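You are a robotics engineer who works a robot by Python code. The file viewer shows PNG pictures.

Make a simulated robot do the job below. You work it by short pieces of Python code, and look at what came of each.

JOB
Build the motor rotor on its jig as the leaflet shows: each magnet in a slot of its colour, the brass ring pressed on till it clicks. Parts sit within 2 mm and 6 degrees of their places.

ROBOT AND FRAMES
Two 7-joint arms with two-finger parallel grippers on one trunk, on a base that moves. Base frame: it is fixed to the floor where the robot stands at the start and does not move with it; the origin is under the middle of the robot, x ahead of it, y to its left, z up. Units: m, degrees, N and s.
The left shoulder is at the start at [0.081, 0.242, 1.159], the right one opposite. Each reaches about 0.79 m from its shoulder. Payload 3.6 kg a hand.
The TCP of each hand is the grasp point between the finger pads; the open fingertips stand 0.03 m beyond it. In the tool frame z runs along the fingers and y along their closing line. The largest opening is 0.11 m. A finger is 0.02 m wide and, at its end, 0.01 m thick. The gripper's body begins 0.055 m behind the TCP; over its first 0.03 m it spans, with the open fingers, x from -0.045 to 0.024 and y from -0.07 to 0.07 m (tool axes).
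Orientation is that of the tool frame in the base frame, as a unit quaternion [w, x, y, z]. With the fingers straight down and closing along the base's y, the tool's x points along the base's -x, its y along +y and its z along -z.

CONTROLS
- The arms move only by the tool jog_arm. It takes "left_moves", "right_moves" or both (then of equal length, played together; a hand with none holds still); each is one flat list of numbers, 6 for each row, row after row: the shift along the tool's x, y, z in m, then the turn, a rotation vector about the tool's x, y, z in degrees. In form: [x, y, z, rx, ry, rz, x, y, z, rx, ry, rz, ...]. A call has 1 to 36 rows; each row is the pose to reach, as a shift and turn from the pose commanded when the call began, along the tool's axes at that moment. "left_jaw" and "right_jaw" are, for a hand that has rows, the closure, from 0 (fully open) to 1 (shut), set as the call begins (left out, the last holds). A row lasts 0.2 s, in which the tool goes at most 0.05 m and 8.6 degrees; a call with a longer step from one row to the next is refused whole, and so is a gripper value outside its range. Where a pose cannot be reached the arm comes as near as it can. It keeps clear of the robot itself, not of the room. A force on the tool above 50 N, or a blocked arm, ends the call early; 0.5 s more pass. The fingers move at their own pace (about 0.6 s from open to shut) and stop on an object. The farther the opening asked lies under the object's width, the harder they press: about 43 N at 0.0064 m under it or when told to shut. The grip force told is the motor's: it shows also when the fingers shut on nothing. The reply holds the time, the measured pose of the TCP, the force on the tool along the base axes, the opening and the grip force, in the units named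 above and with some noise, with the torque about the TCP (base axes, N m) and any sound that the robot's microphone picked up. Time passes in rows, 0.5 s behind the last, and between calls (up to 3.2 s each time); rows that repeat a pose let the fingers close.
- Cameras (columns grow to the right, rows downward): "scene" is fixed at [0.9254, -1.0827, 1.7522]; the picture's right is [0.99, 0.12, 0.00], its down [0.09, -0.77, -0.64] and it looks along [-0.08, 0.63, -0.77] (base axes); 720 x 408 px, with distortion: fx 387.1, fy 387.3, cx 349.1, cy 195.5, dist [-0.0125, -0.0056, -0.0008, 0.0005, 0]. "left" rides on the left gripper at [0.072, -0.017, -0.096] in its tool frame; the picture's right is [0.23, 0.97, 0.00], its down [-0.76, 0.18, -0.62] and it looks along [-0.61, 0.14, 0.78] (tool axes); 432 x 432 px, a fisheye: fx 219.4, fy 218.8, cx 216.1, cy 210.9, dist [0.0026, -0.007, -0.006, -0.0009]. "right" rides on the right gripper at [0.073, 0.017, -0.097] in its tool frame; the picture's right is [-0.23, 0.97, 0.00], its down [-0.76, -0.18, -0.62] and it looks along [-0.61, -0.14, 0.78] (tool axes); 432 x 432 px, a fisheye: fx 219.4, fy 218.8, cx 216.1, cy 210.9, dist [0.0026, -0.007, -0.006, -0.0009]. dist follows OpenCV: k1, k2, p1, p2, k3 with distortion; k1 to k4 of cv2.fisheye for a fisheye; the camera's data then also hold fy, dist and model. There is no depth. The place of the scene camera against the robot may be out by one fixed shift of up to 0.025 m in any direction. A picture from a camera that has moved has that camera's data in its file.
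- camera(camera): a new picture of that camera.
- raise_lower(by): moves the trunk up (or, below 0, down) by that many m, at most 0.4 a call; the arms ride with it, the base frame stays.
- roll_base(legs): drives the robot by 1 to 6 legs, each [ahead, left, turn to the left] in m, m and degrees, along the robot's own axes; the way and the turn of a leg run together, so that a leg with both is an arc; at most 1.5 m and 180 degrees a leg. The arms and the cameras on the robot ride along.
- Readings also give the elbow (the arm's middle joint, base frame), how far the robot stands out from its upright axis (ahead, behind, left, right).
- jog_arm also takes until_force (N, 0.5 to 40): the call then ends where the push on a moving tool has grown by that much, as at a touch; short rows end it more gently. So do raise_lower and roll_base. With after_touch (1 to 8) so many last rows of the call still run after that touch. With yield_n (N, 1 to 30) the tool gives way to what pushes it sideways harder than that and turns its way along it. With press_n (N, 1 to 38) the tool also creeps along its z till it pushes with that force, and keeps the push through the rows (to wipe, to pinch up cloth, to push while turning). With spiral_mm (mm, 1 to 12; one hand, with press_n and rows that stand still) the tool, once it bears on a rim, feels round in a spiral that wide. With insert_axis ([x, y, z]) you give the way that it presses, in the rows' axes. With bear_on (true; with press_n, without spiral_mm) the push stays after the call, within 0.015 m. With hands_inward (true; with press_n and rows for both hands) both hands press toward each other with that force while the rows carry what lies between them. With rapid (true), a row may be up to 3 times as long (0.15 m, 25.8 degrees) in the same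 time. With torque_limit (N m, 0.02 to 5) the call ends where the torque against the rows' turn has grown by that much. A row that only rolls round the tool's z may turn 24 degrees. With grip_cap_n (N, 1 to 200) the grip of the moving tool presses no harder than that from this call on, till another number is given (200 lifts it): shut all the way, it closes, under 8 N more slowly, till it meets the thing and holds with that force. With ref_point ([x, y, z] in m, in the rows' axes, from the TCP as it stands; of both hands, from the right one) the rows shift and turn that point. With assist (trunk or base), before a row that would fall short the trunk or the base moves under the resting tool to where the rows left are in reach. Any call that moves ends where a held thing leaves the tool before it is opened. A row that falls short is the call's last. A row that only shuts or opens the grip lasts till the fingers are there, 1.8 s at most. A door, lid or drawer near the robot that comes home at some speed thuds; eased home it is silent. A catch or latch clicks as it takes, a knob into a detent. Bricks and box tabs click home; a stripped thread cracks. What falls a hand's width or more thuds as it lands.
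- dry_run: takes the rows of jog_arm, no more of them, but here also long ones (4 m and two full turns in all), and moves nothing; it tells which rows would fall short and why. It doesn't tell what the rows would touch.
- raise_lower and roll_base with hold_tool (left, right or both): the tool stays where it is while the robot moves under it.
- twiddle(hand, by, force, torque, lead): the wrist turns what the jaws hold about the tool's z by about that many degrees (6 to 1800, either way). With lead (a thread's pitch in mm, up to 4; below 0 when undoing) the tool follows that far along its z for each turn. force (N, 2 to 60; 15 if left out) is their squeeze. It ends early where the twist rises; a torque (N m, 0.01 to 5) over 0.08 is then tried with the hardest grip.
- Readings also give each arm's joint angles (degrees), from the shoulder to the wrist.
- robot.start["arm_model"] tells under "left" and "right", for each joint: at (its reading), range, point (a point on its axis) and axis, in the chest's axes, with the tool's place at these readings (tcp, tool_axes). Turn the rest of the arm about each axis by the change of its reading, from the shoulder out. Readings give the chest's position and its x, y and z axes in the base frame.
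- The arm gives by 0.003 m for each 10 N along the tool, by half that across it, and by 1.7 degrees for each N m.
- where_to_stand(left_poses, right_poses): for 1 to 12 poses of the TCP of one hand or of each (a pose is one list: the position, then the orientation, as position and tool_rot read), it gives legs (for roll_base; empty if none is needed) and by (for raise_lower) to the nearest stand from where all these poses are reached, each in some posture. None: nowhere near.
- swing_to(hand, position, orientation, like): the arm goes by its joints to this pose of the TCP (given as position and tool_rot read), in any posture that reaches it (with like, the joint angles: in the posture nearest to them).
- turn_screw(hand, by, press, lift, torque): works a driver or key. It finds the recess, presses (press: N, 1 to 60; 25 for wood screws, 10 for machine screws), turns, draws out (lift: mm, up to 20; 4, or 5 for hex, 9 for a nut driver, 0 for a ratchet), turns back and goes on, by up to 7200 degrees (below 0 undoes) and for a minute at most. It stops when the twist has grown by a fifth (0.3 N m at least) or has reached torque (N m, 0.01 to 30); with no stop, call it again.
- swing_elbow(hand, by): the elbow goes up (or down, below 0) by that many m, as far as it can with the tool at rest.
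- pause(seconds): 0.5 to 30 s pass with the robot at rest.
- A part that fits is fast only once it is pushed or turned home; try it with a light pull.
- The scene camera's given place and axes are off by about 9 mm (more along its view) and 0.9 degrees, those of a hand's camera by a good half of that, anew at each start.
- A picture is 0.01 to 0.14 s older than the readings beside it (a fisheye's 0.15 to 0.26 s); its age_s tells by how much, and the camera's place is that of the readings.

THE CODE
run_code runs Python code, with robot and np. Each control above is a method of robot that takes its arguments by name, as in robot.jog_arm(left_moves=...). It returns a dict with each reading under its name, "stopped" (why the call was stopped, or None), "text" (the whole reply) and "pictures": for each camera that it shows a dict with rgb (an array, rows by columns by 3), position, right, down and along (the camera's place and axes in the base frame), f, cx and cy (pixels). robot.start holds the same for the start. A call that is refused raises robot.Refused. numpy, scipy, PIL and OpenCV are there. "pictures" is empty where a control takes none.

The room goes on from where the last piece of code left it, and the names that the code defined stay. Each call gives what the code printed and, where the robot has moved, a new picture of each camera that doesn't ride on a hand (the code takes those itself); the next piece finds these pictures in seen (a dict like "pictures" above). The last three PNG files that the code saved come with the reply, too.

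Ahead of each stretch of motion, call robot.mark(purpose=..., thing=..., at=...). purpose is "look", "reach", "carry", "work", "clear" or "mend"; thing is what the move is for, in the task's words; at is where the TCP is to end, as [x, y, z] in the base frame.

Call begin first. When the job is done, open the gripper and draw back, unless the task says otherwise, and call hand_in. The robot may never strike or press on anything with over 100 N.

Request:
begin()

```text
The code runs in /workdir/runs/start0.
clock: 0.0
left_position: [0.2921, 0.192, 1.0779]
left_tool_rot: [-0.001, 0.0, 1.0, 0.0]
left_ft_force: [0.7, 0.3, 0.2]
left_torque: [0.01, 0.01, 0.01]
left_opening: 0.1099
left_grasp_force: 0.1
left_joint angles: [111.6, 53.1, -73.0, 143.8, -107.0, 123.3, -128.9]
left_elbow: [0.2873, 0.4779, 1.2089]
right_position: [0.4495, -0.5172, 1.0006]
right_tool_rot: [-0.001, -0.001, 1.0, -0.001]
right_ft_force: [0.1, -0.4, -0.3]
right_torque: [-0.03, 0.01, 0.0]
right_opening: 0.1102
right_grasp_force: 0.1
right_joint angles: [92.1, -5.4, 75.2, 91.7, -34.8, -131.3, -36.7]
right_elbow: [0.3937, -0.2378, 1.125]
trunk travel left (down, up): [-0.275, 0.488]
robot x, y, heading: [-0.0031, -0.006, 0.1]
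stands out: [0.507, 0.32, 0.543, 0.587]
chest position: [0.0625, -0.0007, 1.1611]
chest axes: [[0.9852, 0.0, -0.1714], [0.0, 1.0, 0.0], [0.1714, 0.0, 0.9852]]
at 0 s; pictures: scene
```

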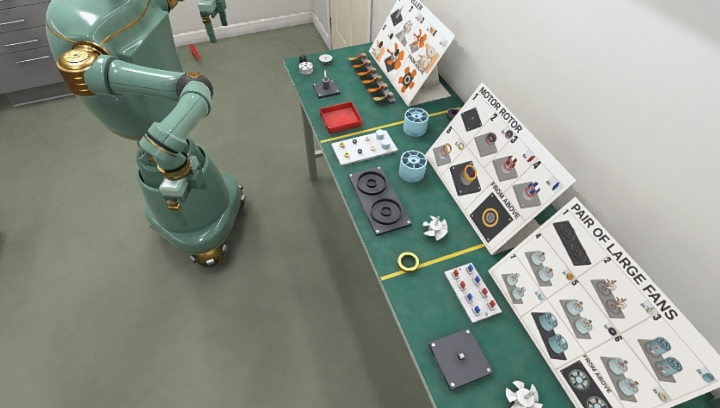

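```python
from PIL import Image
import cv2
print(robot.start.keys())
print(robot.start['text'])
p=robot.start['pictures']['scene']
print({k:v for k,v in p.items() if k!='rgb'})
im=Image.fromarray(p['rgb']); im.resize((2160,1224),Image.LANCZOS).save('s.png')
im.crop((410,70,590,260)).resize((1260,1330),Image.LANCZOS).save('leaf.png')
print(robot.start['arm_model'])
```

```text
dict_keys(['stopped', 'text', 'clock', 'left_position', 'left_tool_rot', 'left_ft_force', 'left_torque', 'left_opening', 'left_grasp_force', 'left_joint angles', 'left_elbow', 'right_position', 'right_tool_rot', 'right_ft_force', 'right_torque', 'right_opening', 'right_grasp_force', 'right_joint angles', 'right_elbow', 'trunk travel left (down, up)', 'robot x, y, heading', 'stands out', 'chest position', 'chest axes', 'pictures', 'arm_model'])
clock: 0.0
left_position: [0.2921, 0.192, 1.0779]
left_tool_rot: [-0.001, 0.0, 1.0, 0.0]
left_ft_force: [0.7, 0.3, 0.2]
left_torque: [0.01, 0.01, 0.01]
left_opening: 0.1099
left_grasp_force: 0.1
left_joint angles: [111.6, 53.1, -73.0, 143.8, -107.0, 123.3, -128.9]
left_elbow: [0.2873, 0.4779, 1.2089]
right_position: [0.4495, -0.5172, 1.0006]
right_tool_rot: [-0.001, -0.001, 1.0, -0.001]
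right_ft_force: [0.1, -0.4, -0.3]
right_torque: [-0.03, 0.01, 0.0]
right_opening: 0.1102
right_grasp_force: 0.1
right_joint angles: [92.1, -5.4, 75.2, 91.7, -34.8, -131.3, -36.7]
right_elbow: [0.3937, -0.2378, 1.125]
trunk travel left (down, up): [-0.275, 0.488]
robot x, y, heading: [-0.0031, -0.006, 0.1]
stands out: [0.507, 0.32, 0.543, 0.587]
chest position: [0.0625, -0.0007, 1.1611]
chest axes: [[0.9852, 0.0, -0.1714], [0.0, 1.0, 0.0], [0.1714, 0.0, 0.9852]]
{'position': array([ 0.9254, -1.0827,  1.7522]), 'right': array([0.9925, 0.1223, 0.    ]), 'down': array([ 0.0944, -0.7662, -0.6356]), 'along': array([-0.0777,  0.6308, -0.772 ]), 'f': 387.1, 'cx': 349.1, 'cy': 195.5, 'fy': 387.3, 'dist': array([-0.0125, -0.0056, -0.0008,  0.0005,  0.    ]), 'model': 'radial', 'age_s': 0.083}
{'left': {'at': [111.56, 53.13, -72.98, 143.81, -106.97, 123.31, -128.89], 'range': [[-66.0, 170.0], [-23.0, 147.0], [-147.0, 147.0], [2.0, 144.0], [-164.0, 164.0], [-164.0, 164.0], [-172.0, 172.0]], 'point': [[0.0193, 0.1737, 0.0002], [0.0193, 0.2417, 0.0002], [0.0715, 0.3166, 0.0208], [0.211, 0.4746, 0.0852], [0.2261, 0.3841, 0.1158], [0.2077, 0.1914, 0.1449], [0.2171, 0.1913, 0.0907]], 'axis': [[0.0, -1.0, 0.0], [-0.368, 0.0, 0.9298], [-0.5579, -0.8, -0.2208], [0.5697, -0.1757, -0.8029], [0.0939, 0.9844, -0.1487], [0.5793, 0.5445, 0.6066], [-0.1694, 0.0008, 0.9856]], 'slides': [False, False, False, False, False, False, False], 'tcp': [0.2399, 0.1912, -0.0424], 'tool_axes': [[-0.9856, -0.0006, -0.1694], [-0.0004, 1.0, -0.0009], [0.1694, -0.0008, -0.9856]]}, 'right': {'at': [92.12, -5.41, 75.16, 91.75, -34.77, -131.28, -36.72], 'range': [[-66.0, 170.0], [-23.0, 147.0], [-147.0, 147.0], [2.0, 144.0], [-164.0, 164.0], [-164.0, 164.0], [-172.0, 172.0]], 'point': [[0.0193, -0.1737, 0.0002], [0.0193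, -0.2417, 0.0002], [0.1124, -0.2329, 0.0037], [0.3321, -0.2403, 0.0194], [0.3659, -0.3274, 0.0445], [0.3759, -0.5163, 0.0951], [0.3852, -0.5164, 0.0409]], 'axis': [[0.0, -1.0, 0.0], [0.0376, 0.0, -0.9993], [0.9948, 0.0943, 0.0374], [0.0605, -0.255, -0.9651], [0.051, -0.9648, 0.2581], [-0.4238, -0.696, -0.5797], [0.1699, -0.0012, -0.9855]], 'slides': [False, False, False, False, False, False, False], 'tcp': [0.4081, -0.5165, -0.0921], 'tool_axes': [[-0.9855, -0.0024, -0.1699], [-0.0021, 1.0, -0.0016], [0.1699, -0.0012, -0.9855]]}}
at 0 s; pictures: leaf.png
```

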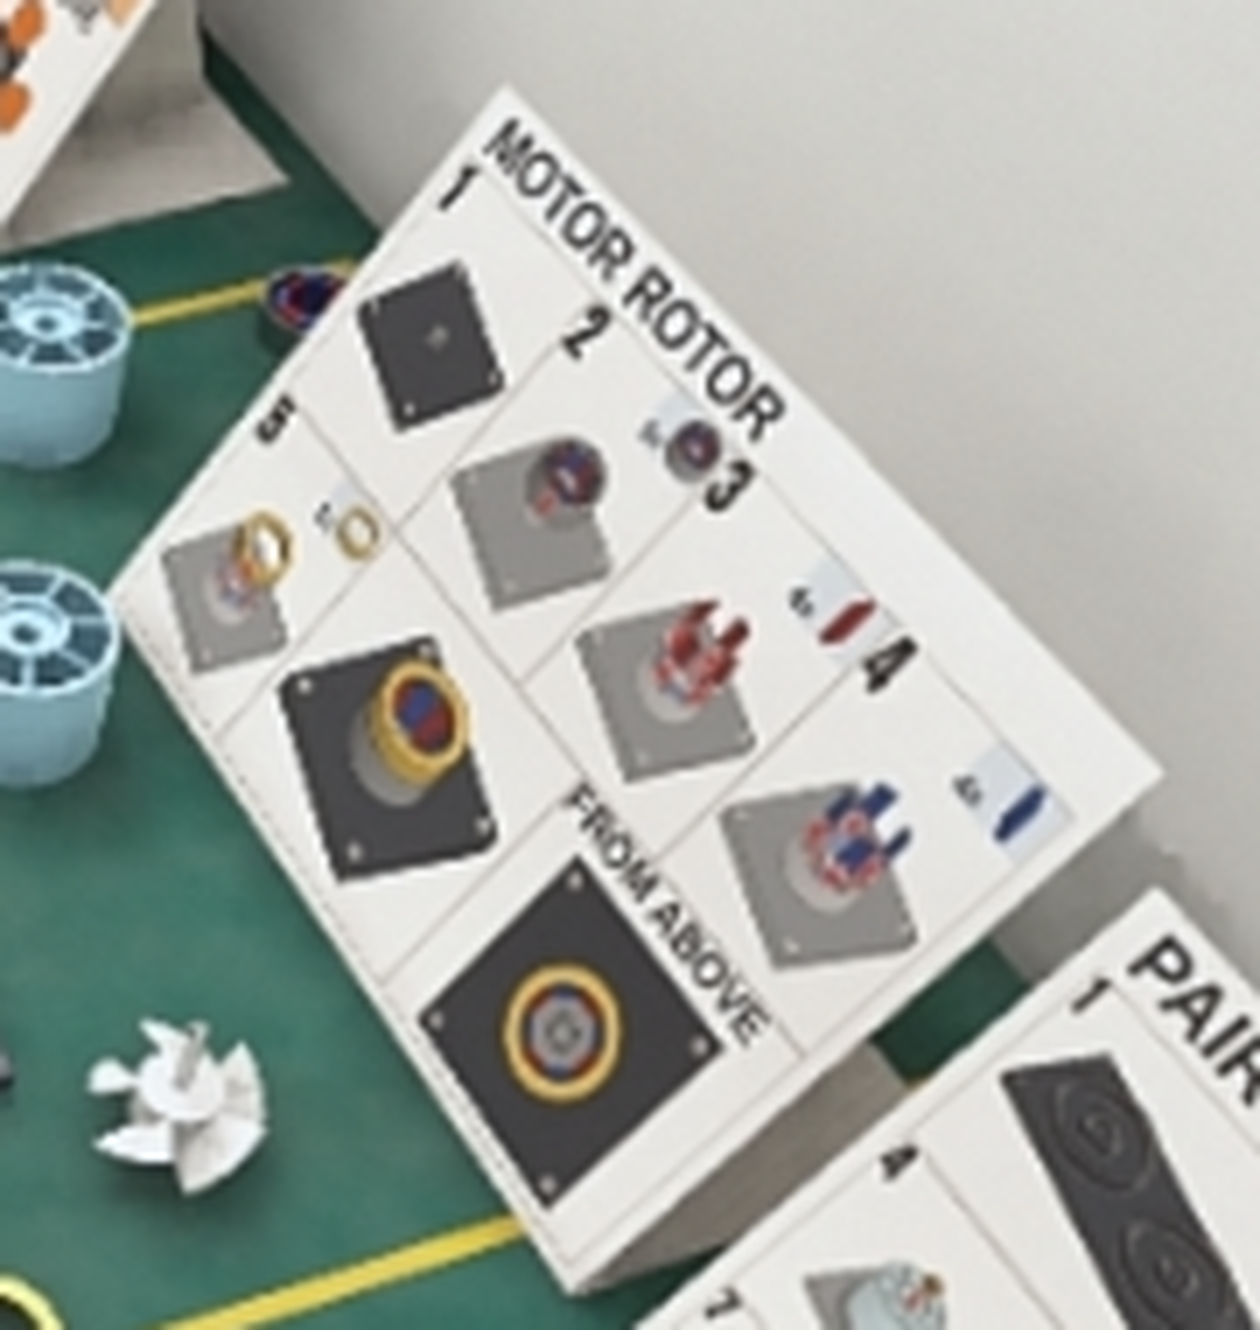

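View /workdir/runs/start0/s.png

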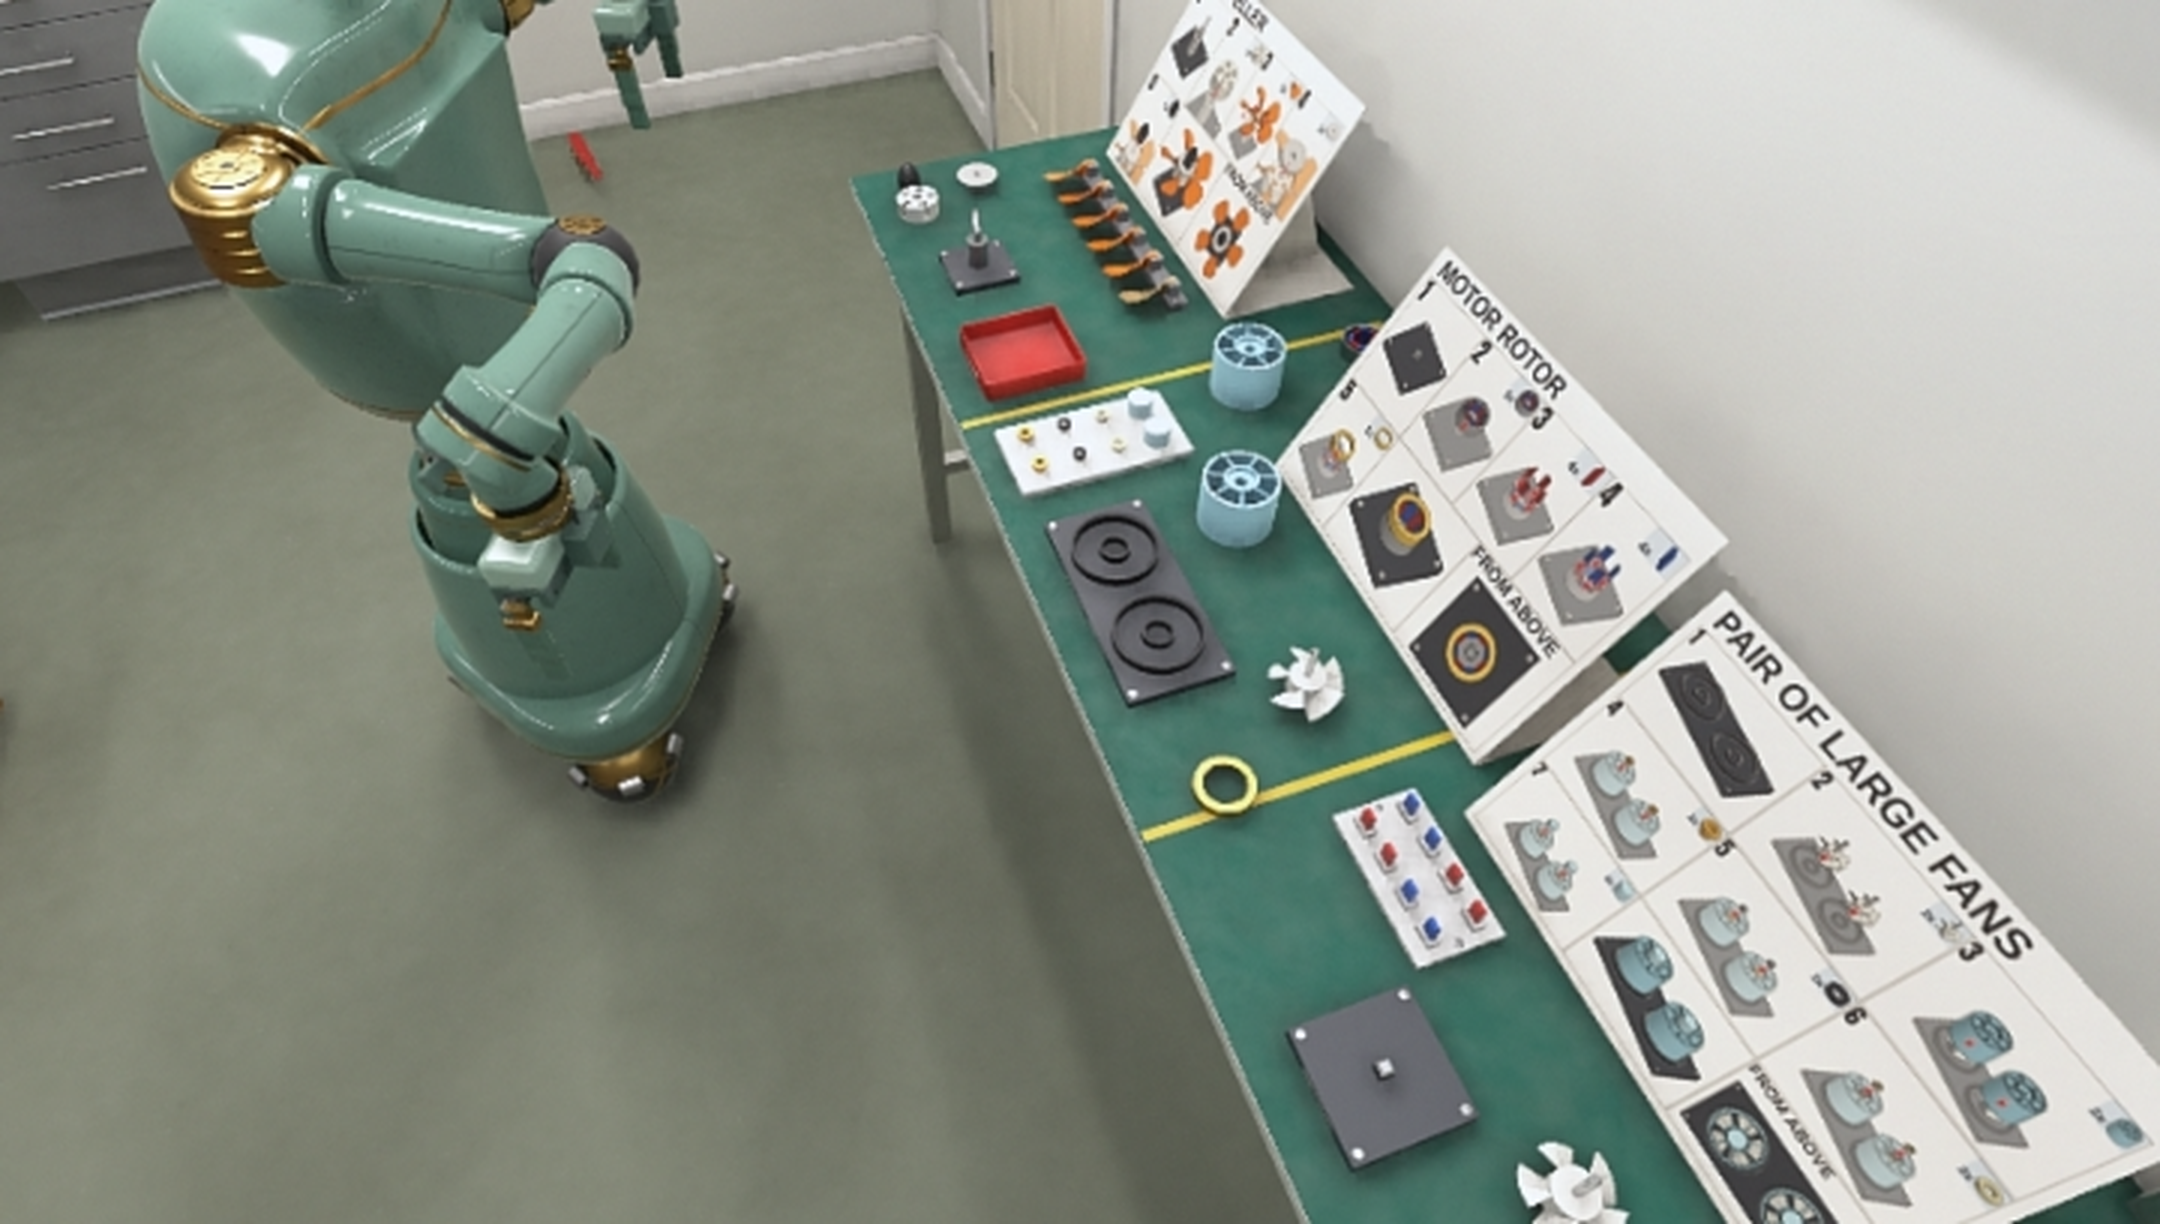

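```python
def cam(n):
    return robot.camera(camera=n)['pictures'][n]
def save(p,name,s=2,box=None):
    a=p['rgb'] if isinstance(p,dict) else p
    im=Image.fromarray(a)
    if box: im=im.crop(box)
    im.resize((int(im.width*s),int(im.height*s)),Image.LANCZOS).save(name)
L=cam('left');R=cam('right')
save(L,'l.png');save(R,'r.png')
ss=[cam('scene') for i in range(12)]
avg=np.mean([s['rgb'].astype(float) for s in ss],0).round().astype(np.uint8)
S0=dict(ss[0]);S0['rgb']=avg
save(avg,'s.png',4,(270,0,630,408))
```

```text
at 0 s; pictures: l.png, r.png, s.png
```

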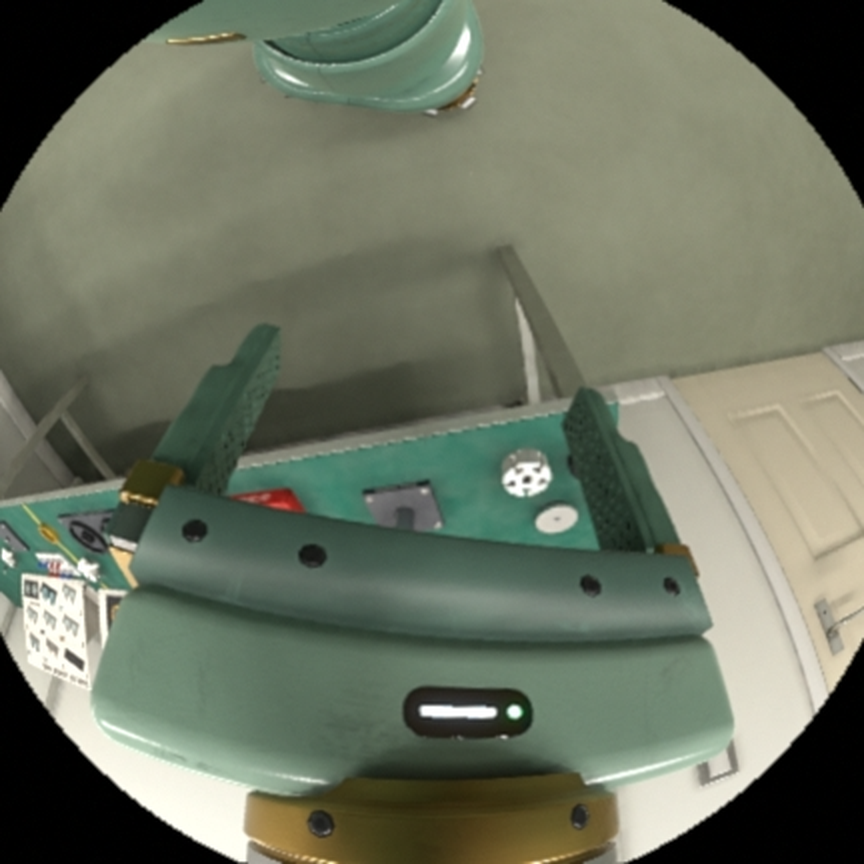

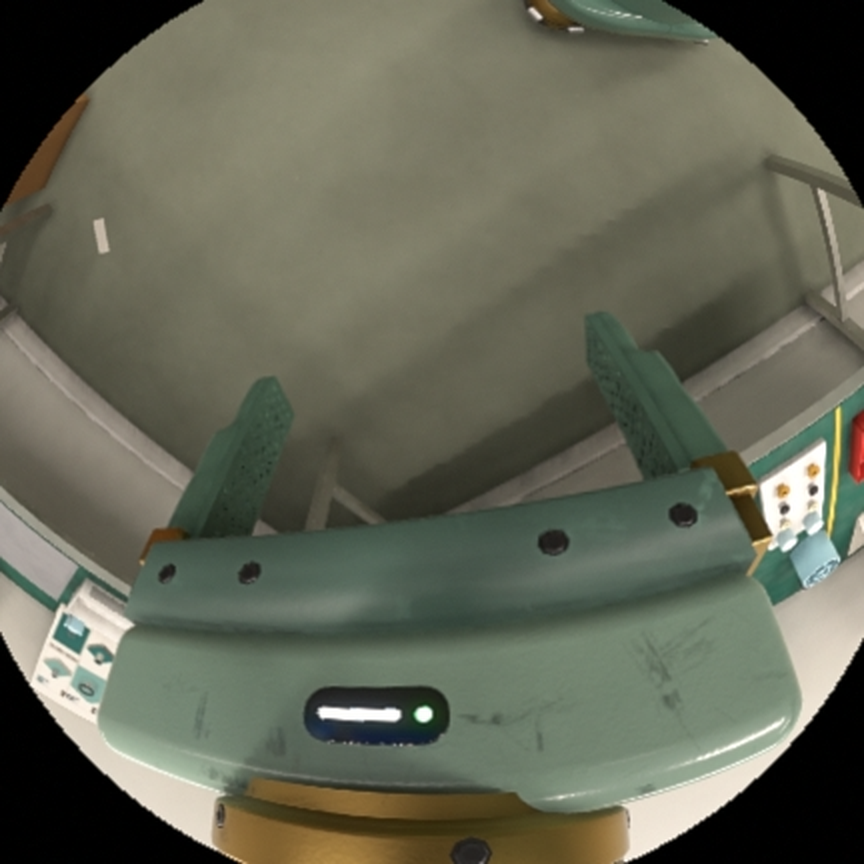

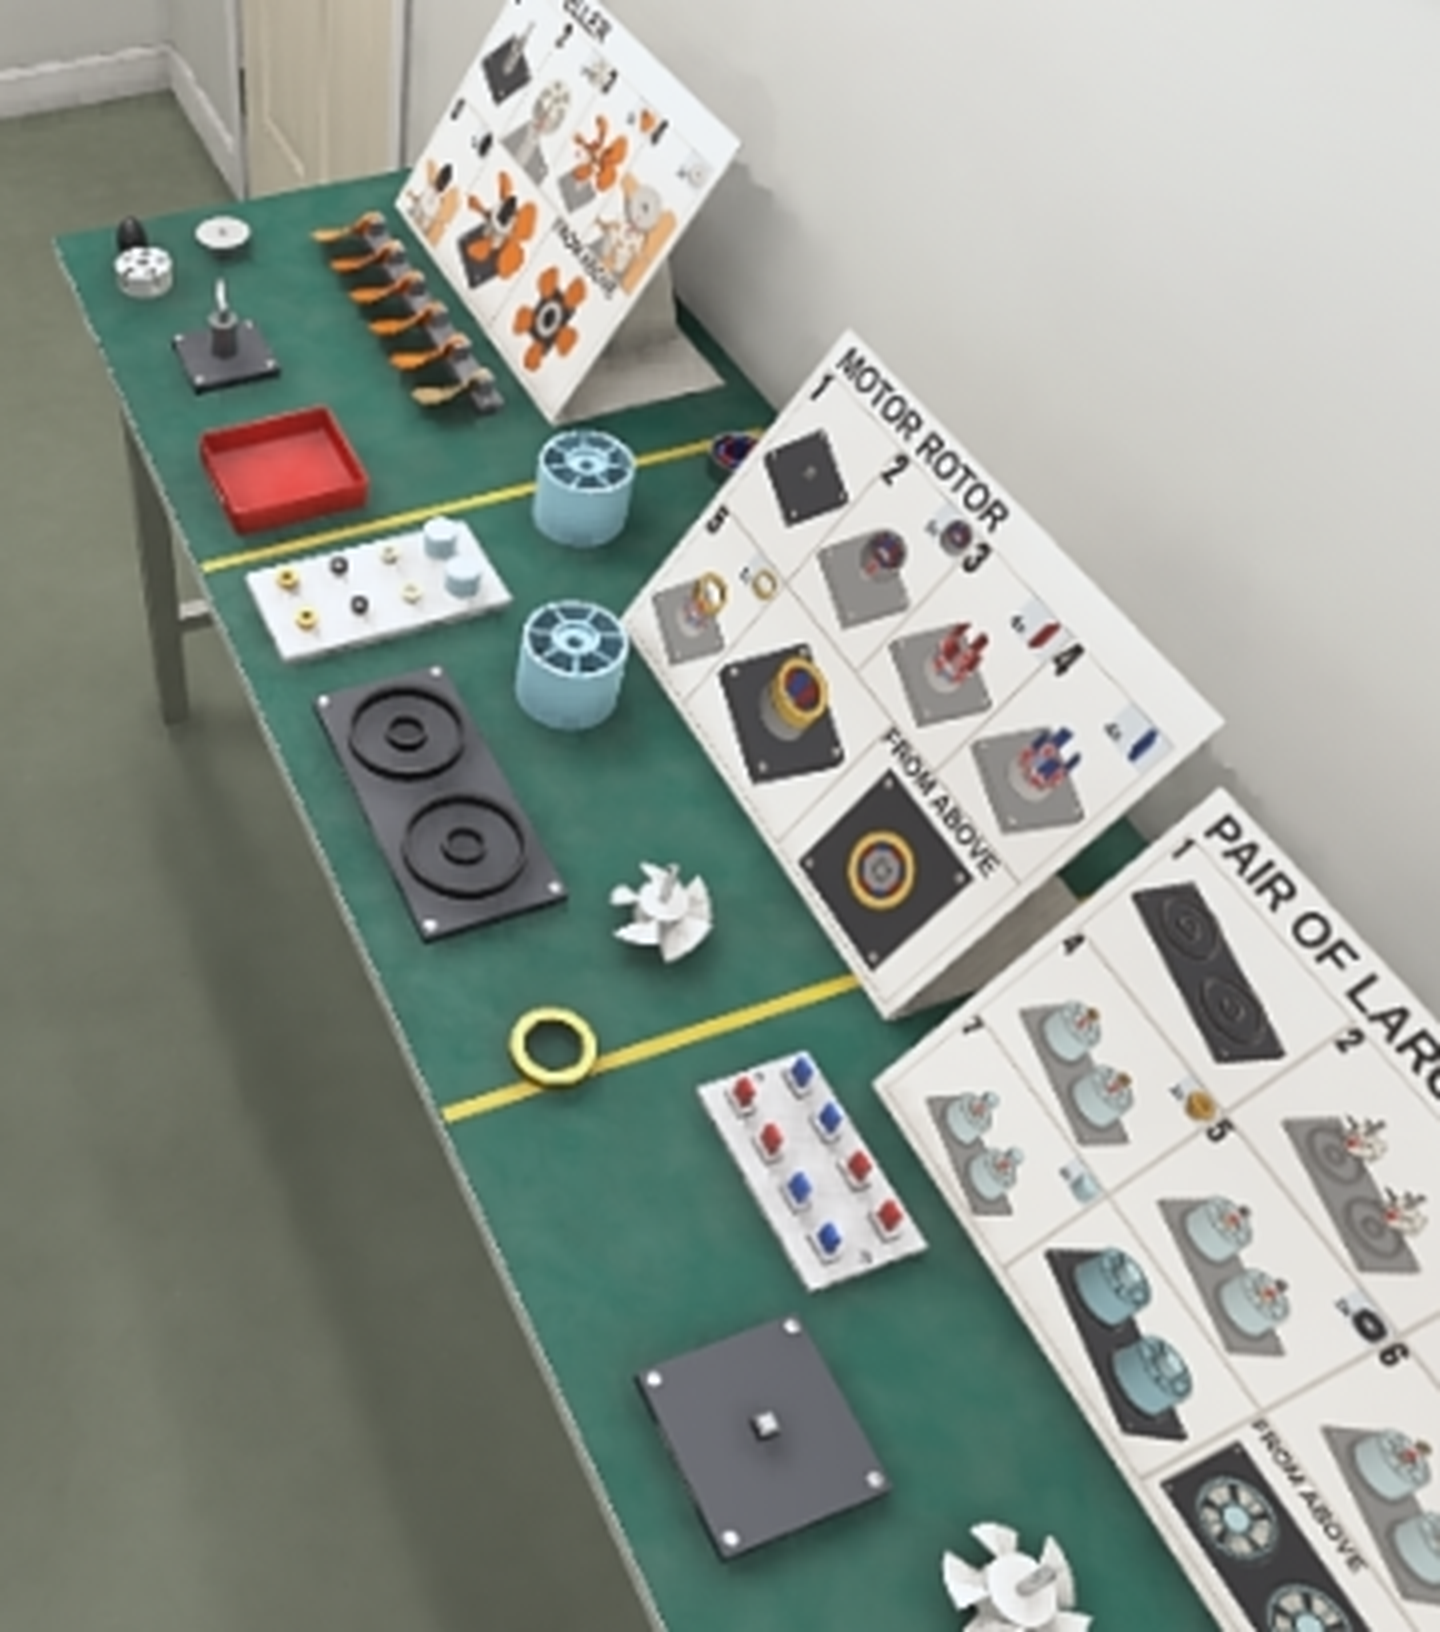

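```python
from scipy.spatial.transform import Rotation as Rot
from scipy.optimize import least_squares
np.set_printoptions(precision=4,suppress=True,linewidth=150)
def Kof(p): return np.array([[p['f'],0,p['cx']],[0,p['fy'],p['cy']],[0,0,1.]])
def Rof(p): return np.array([p['right'],p['down'],p['along']]).T
def ray(p,uv):
    uv=np.array(uv,float).reshape(-1,2)
    if p['model']=='radial':
        n=cv2.undistortPoints(uv.reshape(-1,1,2),Kof(p),np.array(p['dist'])).reshape(-1,2)
        d=np.c_[n,np.ones(len(n))]
    else:
        x=(uv[:,0]-p['cx'])/p['f'];y=(uv[:,1]-p['cy'])/p['fy'];td=np.hypot(x,y);t=td.copy();k=p['dist']
        for i in range(20): t=td/(1+k[0]*t**2+k[1]*t**4+k[2]*t**6+k[3]*t**8)
        s=np.sin(t)/np.maximum(td,1e-9); d=np.c_[x*s,y*s,np.cos(t)]
    d=d@Rof(p).T
    return d/np.linalg.norm(d,axis=1)[:,None]
def proj(p,P):
    P=np.array(P,float).reshape(-1,3); c=(P-p['position'])@Rof(p)
    k=p['dist']
    if p['model']=='radial':
        x=c[:,0]/c[:,2];y=c[:,1]/c[:,2];r2=x*x+y*y
        g=1+k[0]*r2+k[1]*r2**2+k[4]*r2**3
        xd=x*g+2*k[2]*x*y+k[3]*(r2+2*x*x); yd=y*g+k[2]*(r2+2*y*y)+2*k[3]*x*y
    else:
        r=np.hypot(c[:,0],c[:,1]);t=np.arctan2(r,c[:,2]);td=t*(1+k[0]*t**2+k[1]*t**4+k[2]*t**6+k[3]*t**8)
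        xd=c[:,0]*td/np.maximum(r,1e-9);yd=c[:,1]*td/np.maximum(r,1e-9)
    return np.c_[p['f']*xd+p['cx'],p['fy']*yd+p['cy']]
def onz(p,uv,z):
    d=ray(p,uv);o=np.array(p['position']);return o+d*((z-o[2])/d[:,2])[:,None]
def tri(obs):
    A=np.zeros((3,3));b=np.zeros(3);ds=[]
    for p,uv in obs:
        d=ray(p,uv)[0];M=np.eye(3)-np.outer(d,d);A+=M;b+=M@p['position'];ds.append((M,p['position']))
    X=np.linalg.solve(A,b);return X,[round(float(np.linalg.norm(M@(X-o))),4) for M,o in ds]
print(L['model'])
sc=lambda u,v:(270+(u+.5)/4-.5,(v+.5)/4-.5)
h=lambda u,v:((u+.5)/2-.5,(v+.5)/2-.5)
print(tri([(S0,sc(143,263)),(L,h(527,479))]))
print(tri([(S0,sc(222,233)),(L,h(556,519))]))
print(tri([(S0,sc(53,238)),(L,h(617,402))]))
print(tri([(S0,sc(288,578)),(R,h(813,470))]))
print(tri([(S0,sc(306,617)),(R,h(783,490))]))
print(tri([(S0,sc(584,464)),(R,h(820,571))]))
print(tri([(S0,sc(553,1045)),(L,h(49,534))]))
def ortho(p,x0,x1,y0,y1,z,res):
    # up = +x , right = -y
    xs=np.arange(x1,x0,-res);ys=np.arange(y1,y0,-res)
    X,Y=np.meshgrid(xs,ys,indexing='ij')
    uv=proj(p,np.c_[X.ravel(),Y.ravel(),np.full(X.size,z)]).astype(np.float32)
    return cv2.remap(p['rgb'],uv[:,0].reshape(X.shape),uv[:,1].reshape(X.shape),cv2.INTER_CUBIC)
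```

```text
fisheye
(array([0.5554, 0.3664, 0.8225]), [0.0045, 0.0045])
(array([0.6285, 0.4409, 0.8165]), [0.0064, 0.0064])
(array([0.4377, 0.4356, 0.8027]), [0.0041, 0.0041])
(array([ 0.7772, -0.093 ,  0.8186]), [0.001, 0.001])
(array([ 0.799 , -0.14  ,  0.8189]), [0.0013, 0.0013])
(array([1.0277, 0.0364, 0.8628]), [0.003, 0.003])
(array([ 1.0205, -0.5192,  0.7958]), [0.0023, 0.0023])
at 0 s; pictures: none, as the robot has not moved
```

```python
ZT=0.795
o=ortho(S0,0.3,1.7,-1.1,0.7,ZT,0.001)
o=o.copy()
for x in np.arange(0.3,1.71,0.1):
    r=int((1.7-x)*1000);cv2.line(o,(0,r),(1800,r),(255,255,0),1);cv2.putText(o,'%.1f'%x,(0,r),0,0.6,(255,0,0),2)
for y in np.arange(-1.1,0.71,0.1):
    c=int((0.7-y)*1000);cv2.line(o,(c,0),(c,1400),(255,255,0),1);cv2.putText(o,'%.1f'%y,(c,1390),0,0.6,(255,0,0),2)
Image.fromarray(o).save('o.png')
for n,uv,z in [('edge0',sc(53,238),ZT),('edge1',sc(203,570),ZT),('edge2',sc(443,1118),ZT),('edge3',sc(662,1625),ZT),('hub',sc(738,450),ZT+.035),('ring',sc(553,1045),ZT+.008),('jig',sc(765,1424),ZT+.02),
  ('leafBL',sc(622,622),ZT),('leafBR',sc(889,1018),ZT),('fanBL',sc(873,1083),ZT),('propBR',sc(556,422),ZT),('propfoot',sc(724,383),ZT),('back',sc(770,410),ZT),('back2',sc(1140,835),ZT)]:
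    print(n,onz(S0,uv,z))
save(S0,'z.png',16,(425,85,485,135))
```

```text
edge0 [[0.4342 0.4547 0.795 ]]
edge1 [[ 0.6955 -0.0655  0.795 ]]
edge2 [[ 0.9495 -0.5827  0.795 ]]
edge3 [[ 1.0926 -0.878   0.795 ]]
hub [[1.1743 0.1211 0.83  ]]
ring [[ 1.0215 -0.5215  0.803 ]]
jig [[ 1.1507 -0.7678  0.815 ]]
leafBL [[ 1.0711 -0.0862  0.795 ]]
leafBR [[ 1.2597 -0.4659  0.795 ]]
fanBL [[ 1.2431 -0.5201  0.795 ]]
propBR [[1.0066 0.1888 0.795 ]]
propfoot [[1.175 0.274 0.795]]
back [[1.2188 0.2346 0.795 ]]
back2 [[ 1.4733 -0.2741  0.795 ]]
at 0 s; pictures: o.png, z.png
```

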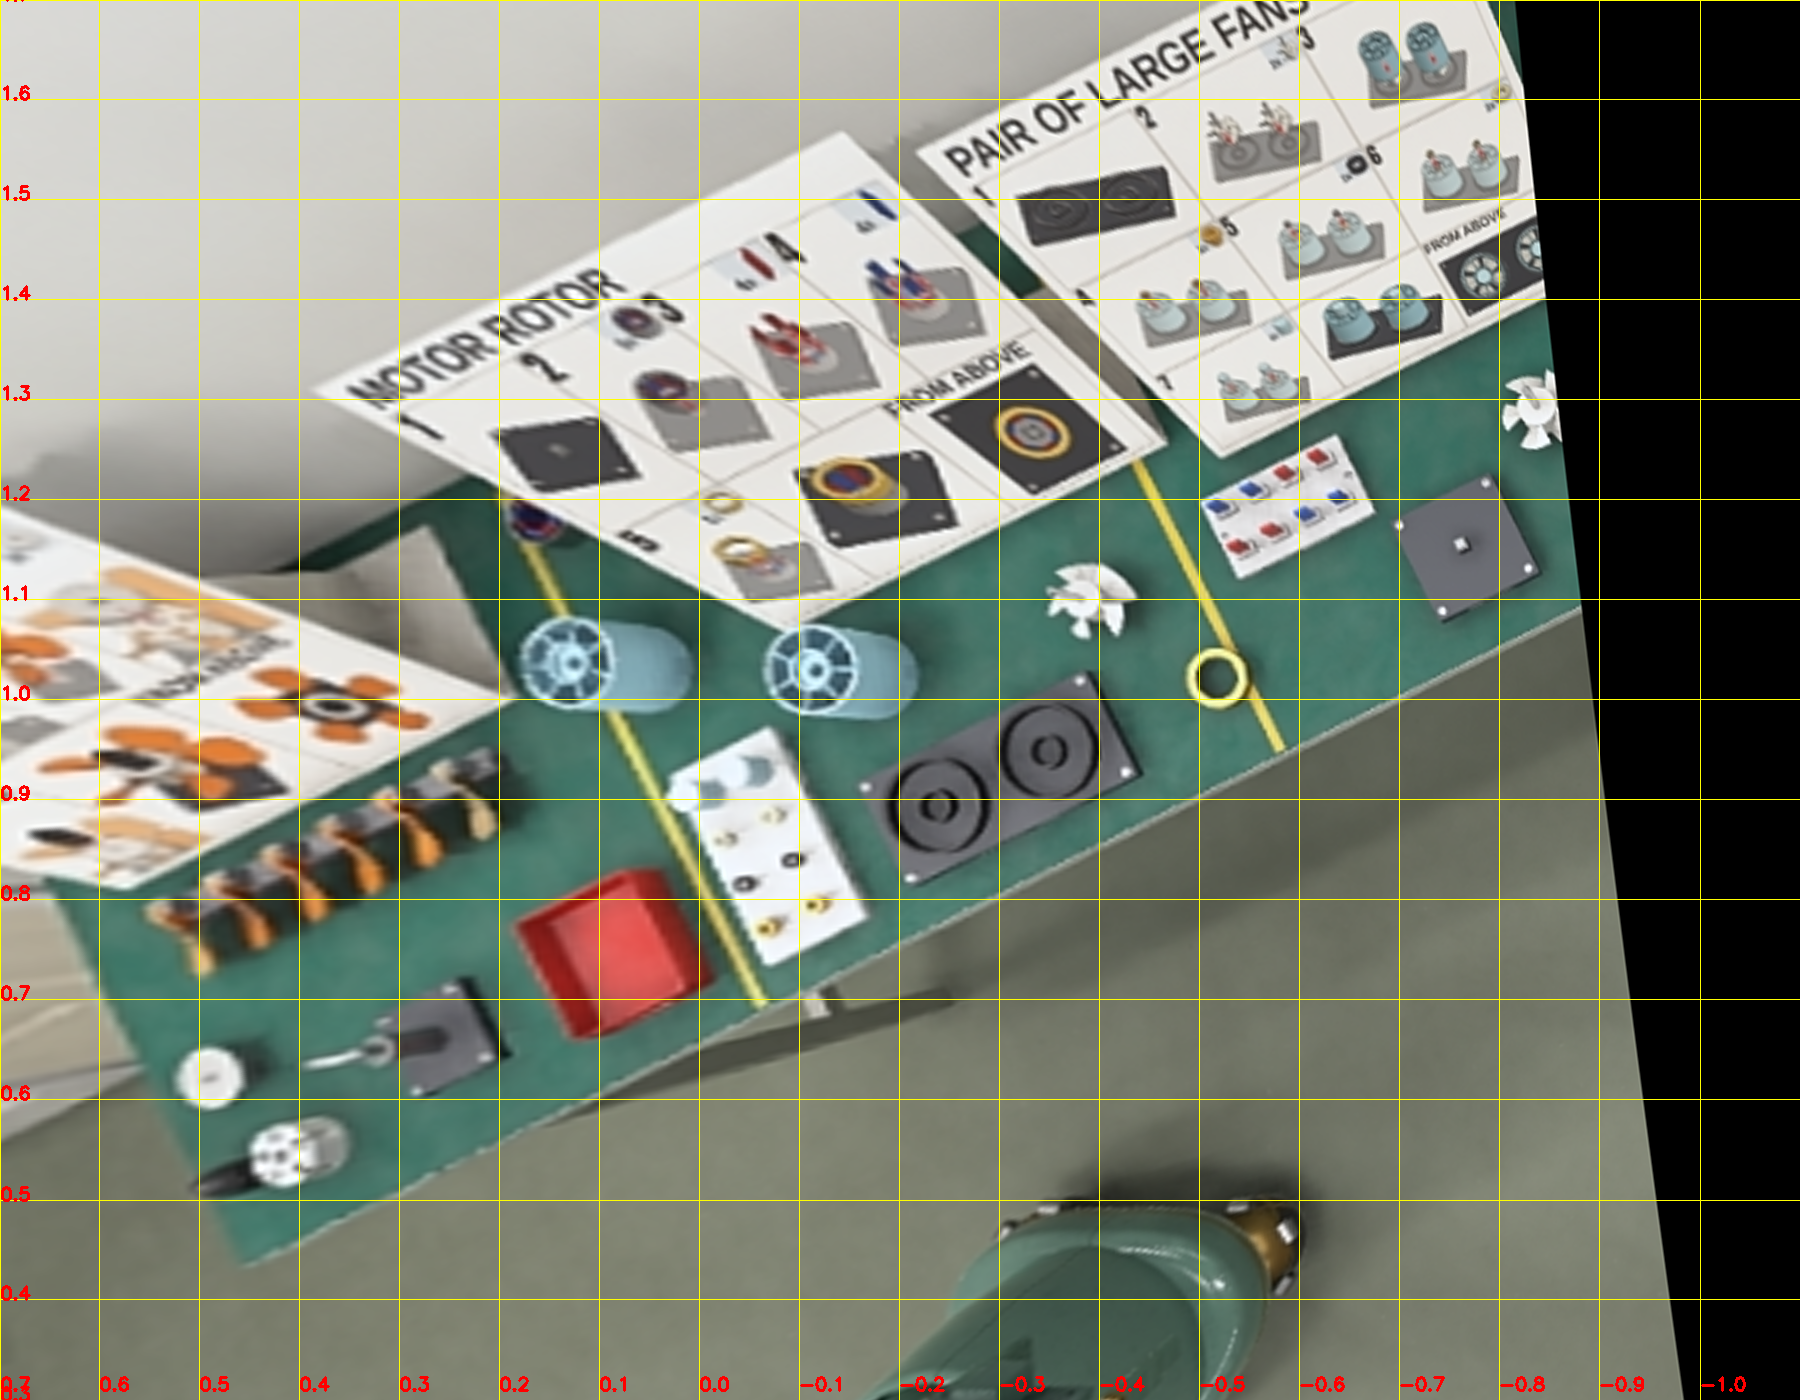

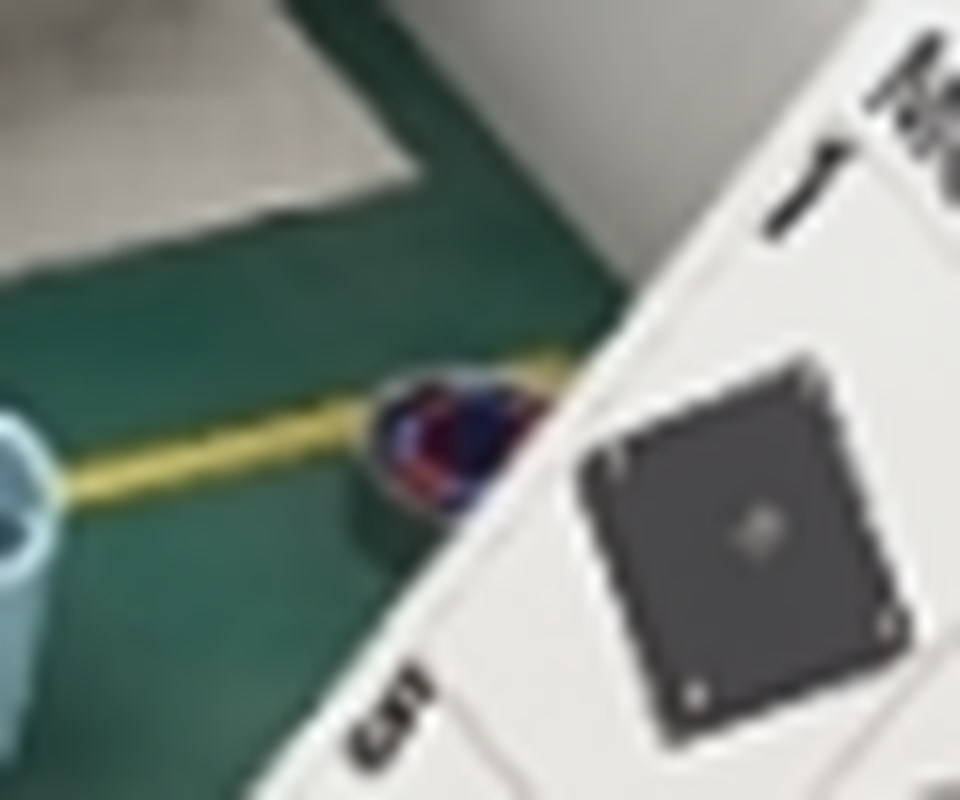

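```python
TH=np.radians(26.3)
U=np.array([np.cos(TH),np.sin(TH),0]);V=np.array([-np.sin(TH),np.cos(TH),0]);Z=np.array([0,0,1.])
B=np.c_[U,V,Z]
def b2w(u,v,z): return B@np.array([u,v,z])
def w2b(P): return np.array(P)@B
def onplane(p,uv,n,d):
    r=ray(p,uv);o=np.array(p['position']);return o+r*((d-o@n)/(r@n))[:,None]
print('TL',w2b(onplane(S0,sc(849,328),V,-0.5517)),'TR',w2b(onplane(S0,sc(1224,720),V,-0.9757)))
print('propTR',w2b(onplane(S0,sc(741,145),V,-0.2765)))
print('fanBL',w2b(onz(S0,sc(873,1083),ZT)),'fanTL',w2b(onplane(S0,sc(1220,787),V,-1.017)))
for n,uv,z in [('fan1',sc(584,464),.865),('fan2',sc(576,640),.865),('imp',sc(660,908),.82),('imp2',sc(1020,1595),.82),('tray',sc(812,1170),.805)]:
    print(n,w2b(onz(S0,uv,z)))
def Rdown(yaw,pitch=0):
    # yaw (deg, world): direction the camera side is opposite to; pitch>0 fingers point forward
    return Rot.from_euler('z',yaw,degrees=True)*Rot.from_euler('y',-pitch,degrees=True)*Rot.from_quat([0,1,0,0])
def q(R): x=R.as_quat();return [float(x[3]),float(x[0]),float(x[1]),float(x[2])]
def Rq(w): return Rot.from_quat([w[1],w[2],w[3],w[0]])
hub0=b2w(1.1065,-0.4115,0.835)
for pit in (0,15,30):
  for hand in ('left','right'):
    r=robot.where_to_stand(**{hand+'_poses':[list(map(float,hub0))+q(Rdown(26.3,pit)),list(map(float,hub0+[0,0,.1]))+q(Rdown(26.3,pit))]})
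    print(pit,hand,r['text'])
# rectify leaflet
BL=b2w(0.9222,-0.5517,ZT);BR=b2w(0.923,-0.9757,ZT);TL=onplane(S0,sc(849,328),V,-0.5517)[0]
def rect(p,TL,BL,BR,res=0.0003,m=0.02):
    ex=BR-BL;w=np.linalg.norm(ex);ex=ex/w;ey=BL-TL;hh=np.linalg.norm(ey);ey=ey/hh
    a,b=np.meshgrid(np.arange(-m,w+m,res),np.arange(-m,hh+m,res))
    P=TL+a.reshape(-1,1)*ex+b.reshape(-1,1)*ey
    uv=proj(p,P).astype(np.float32)
    return cv2.remap(p['rgb'],uv[:,0].reshape(a.shape),uv[:,1].reshape(a.shape),cv2.INTER_CUBIC)
Image.fromarray(rect(S0,TL,BL,BR)).save('leaf.png')
save(S0,'z.png',10,(390,245,510,395))
```

```text
TL [[ 1.0702 -0.5517  1.0607]] TR [[ 1.07   -0.9757  1.059 ]]
propTR [[ 1.1312 -0.2765  1.0581]]
fanBL [[ 0.884 -1.017  0.795]] fanTL [[ 1.0336 -1.017   1.0575]]
fan1 [[ 0.9378 -0.4206  0.865 ]]
fan2 [[ 0.8361 -0.6188  0.865 ]]
imp [[ 0.8006 -0.8503  0.82  ]]
imp2 [[ 0.776  -1.3267  0.82  ]]
tray [[ 0.8056 -1.0632  0.805 ]]
0 left legs: [[0.6, -0.15, 0.0], [0.0, 0.0, -15.0]]
by: 0.0
0 right legs: [[0.525, 0.0, 0.0], [0.0, 0.0, 60.0]]
by: 0.0
15 left legs: [[0.6, -0.15, 0.0]]
by: 0.0
15 right legs: [[0.525, 0.075, 0.0], [0.0, 0.0, 30.0]]
by: 0.0
30 left legs: [[0.45, -0.075, 0.0], [0.0, 0.0, -15.0]]
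by: -0.1
30 right legs: [[0.45, 0.15, 0.0], [0.0, 0.0, 30.0]]
by: 0.0
at 0 s; pictures: scene, leaf.png, z.png
```

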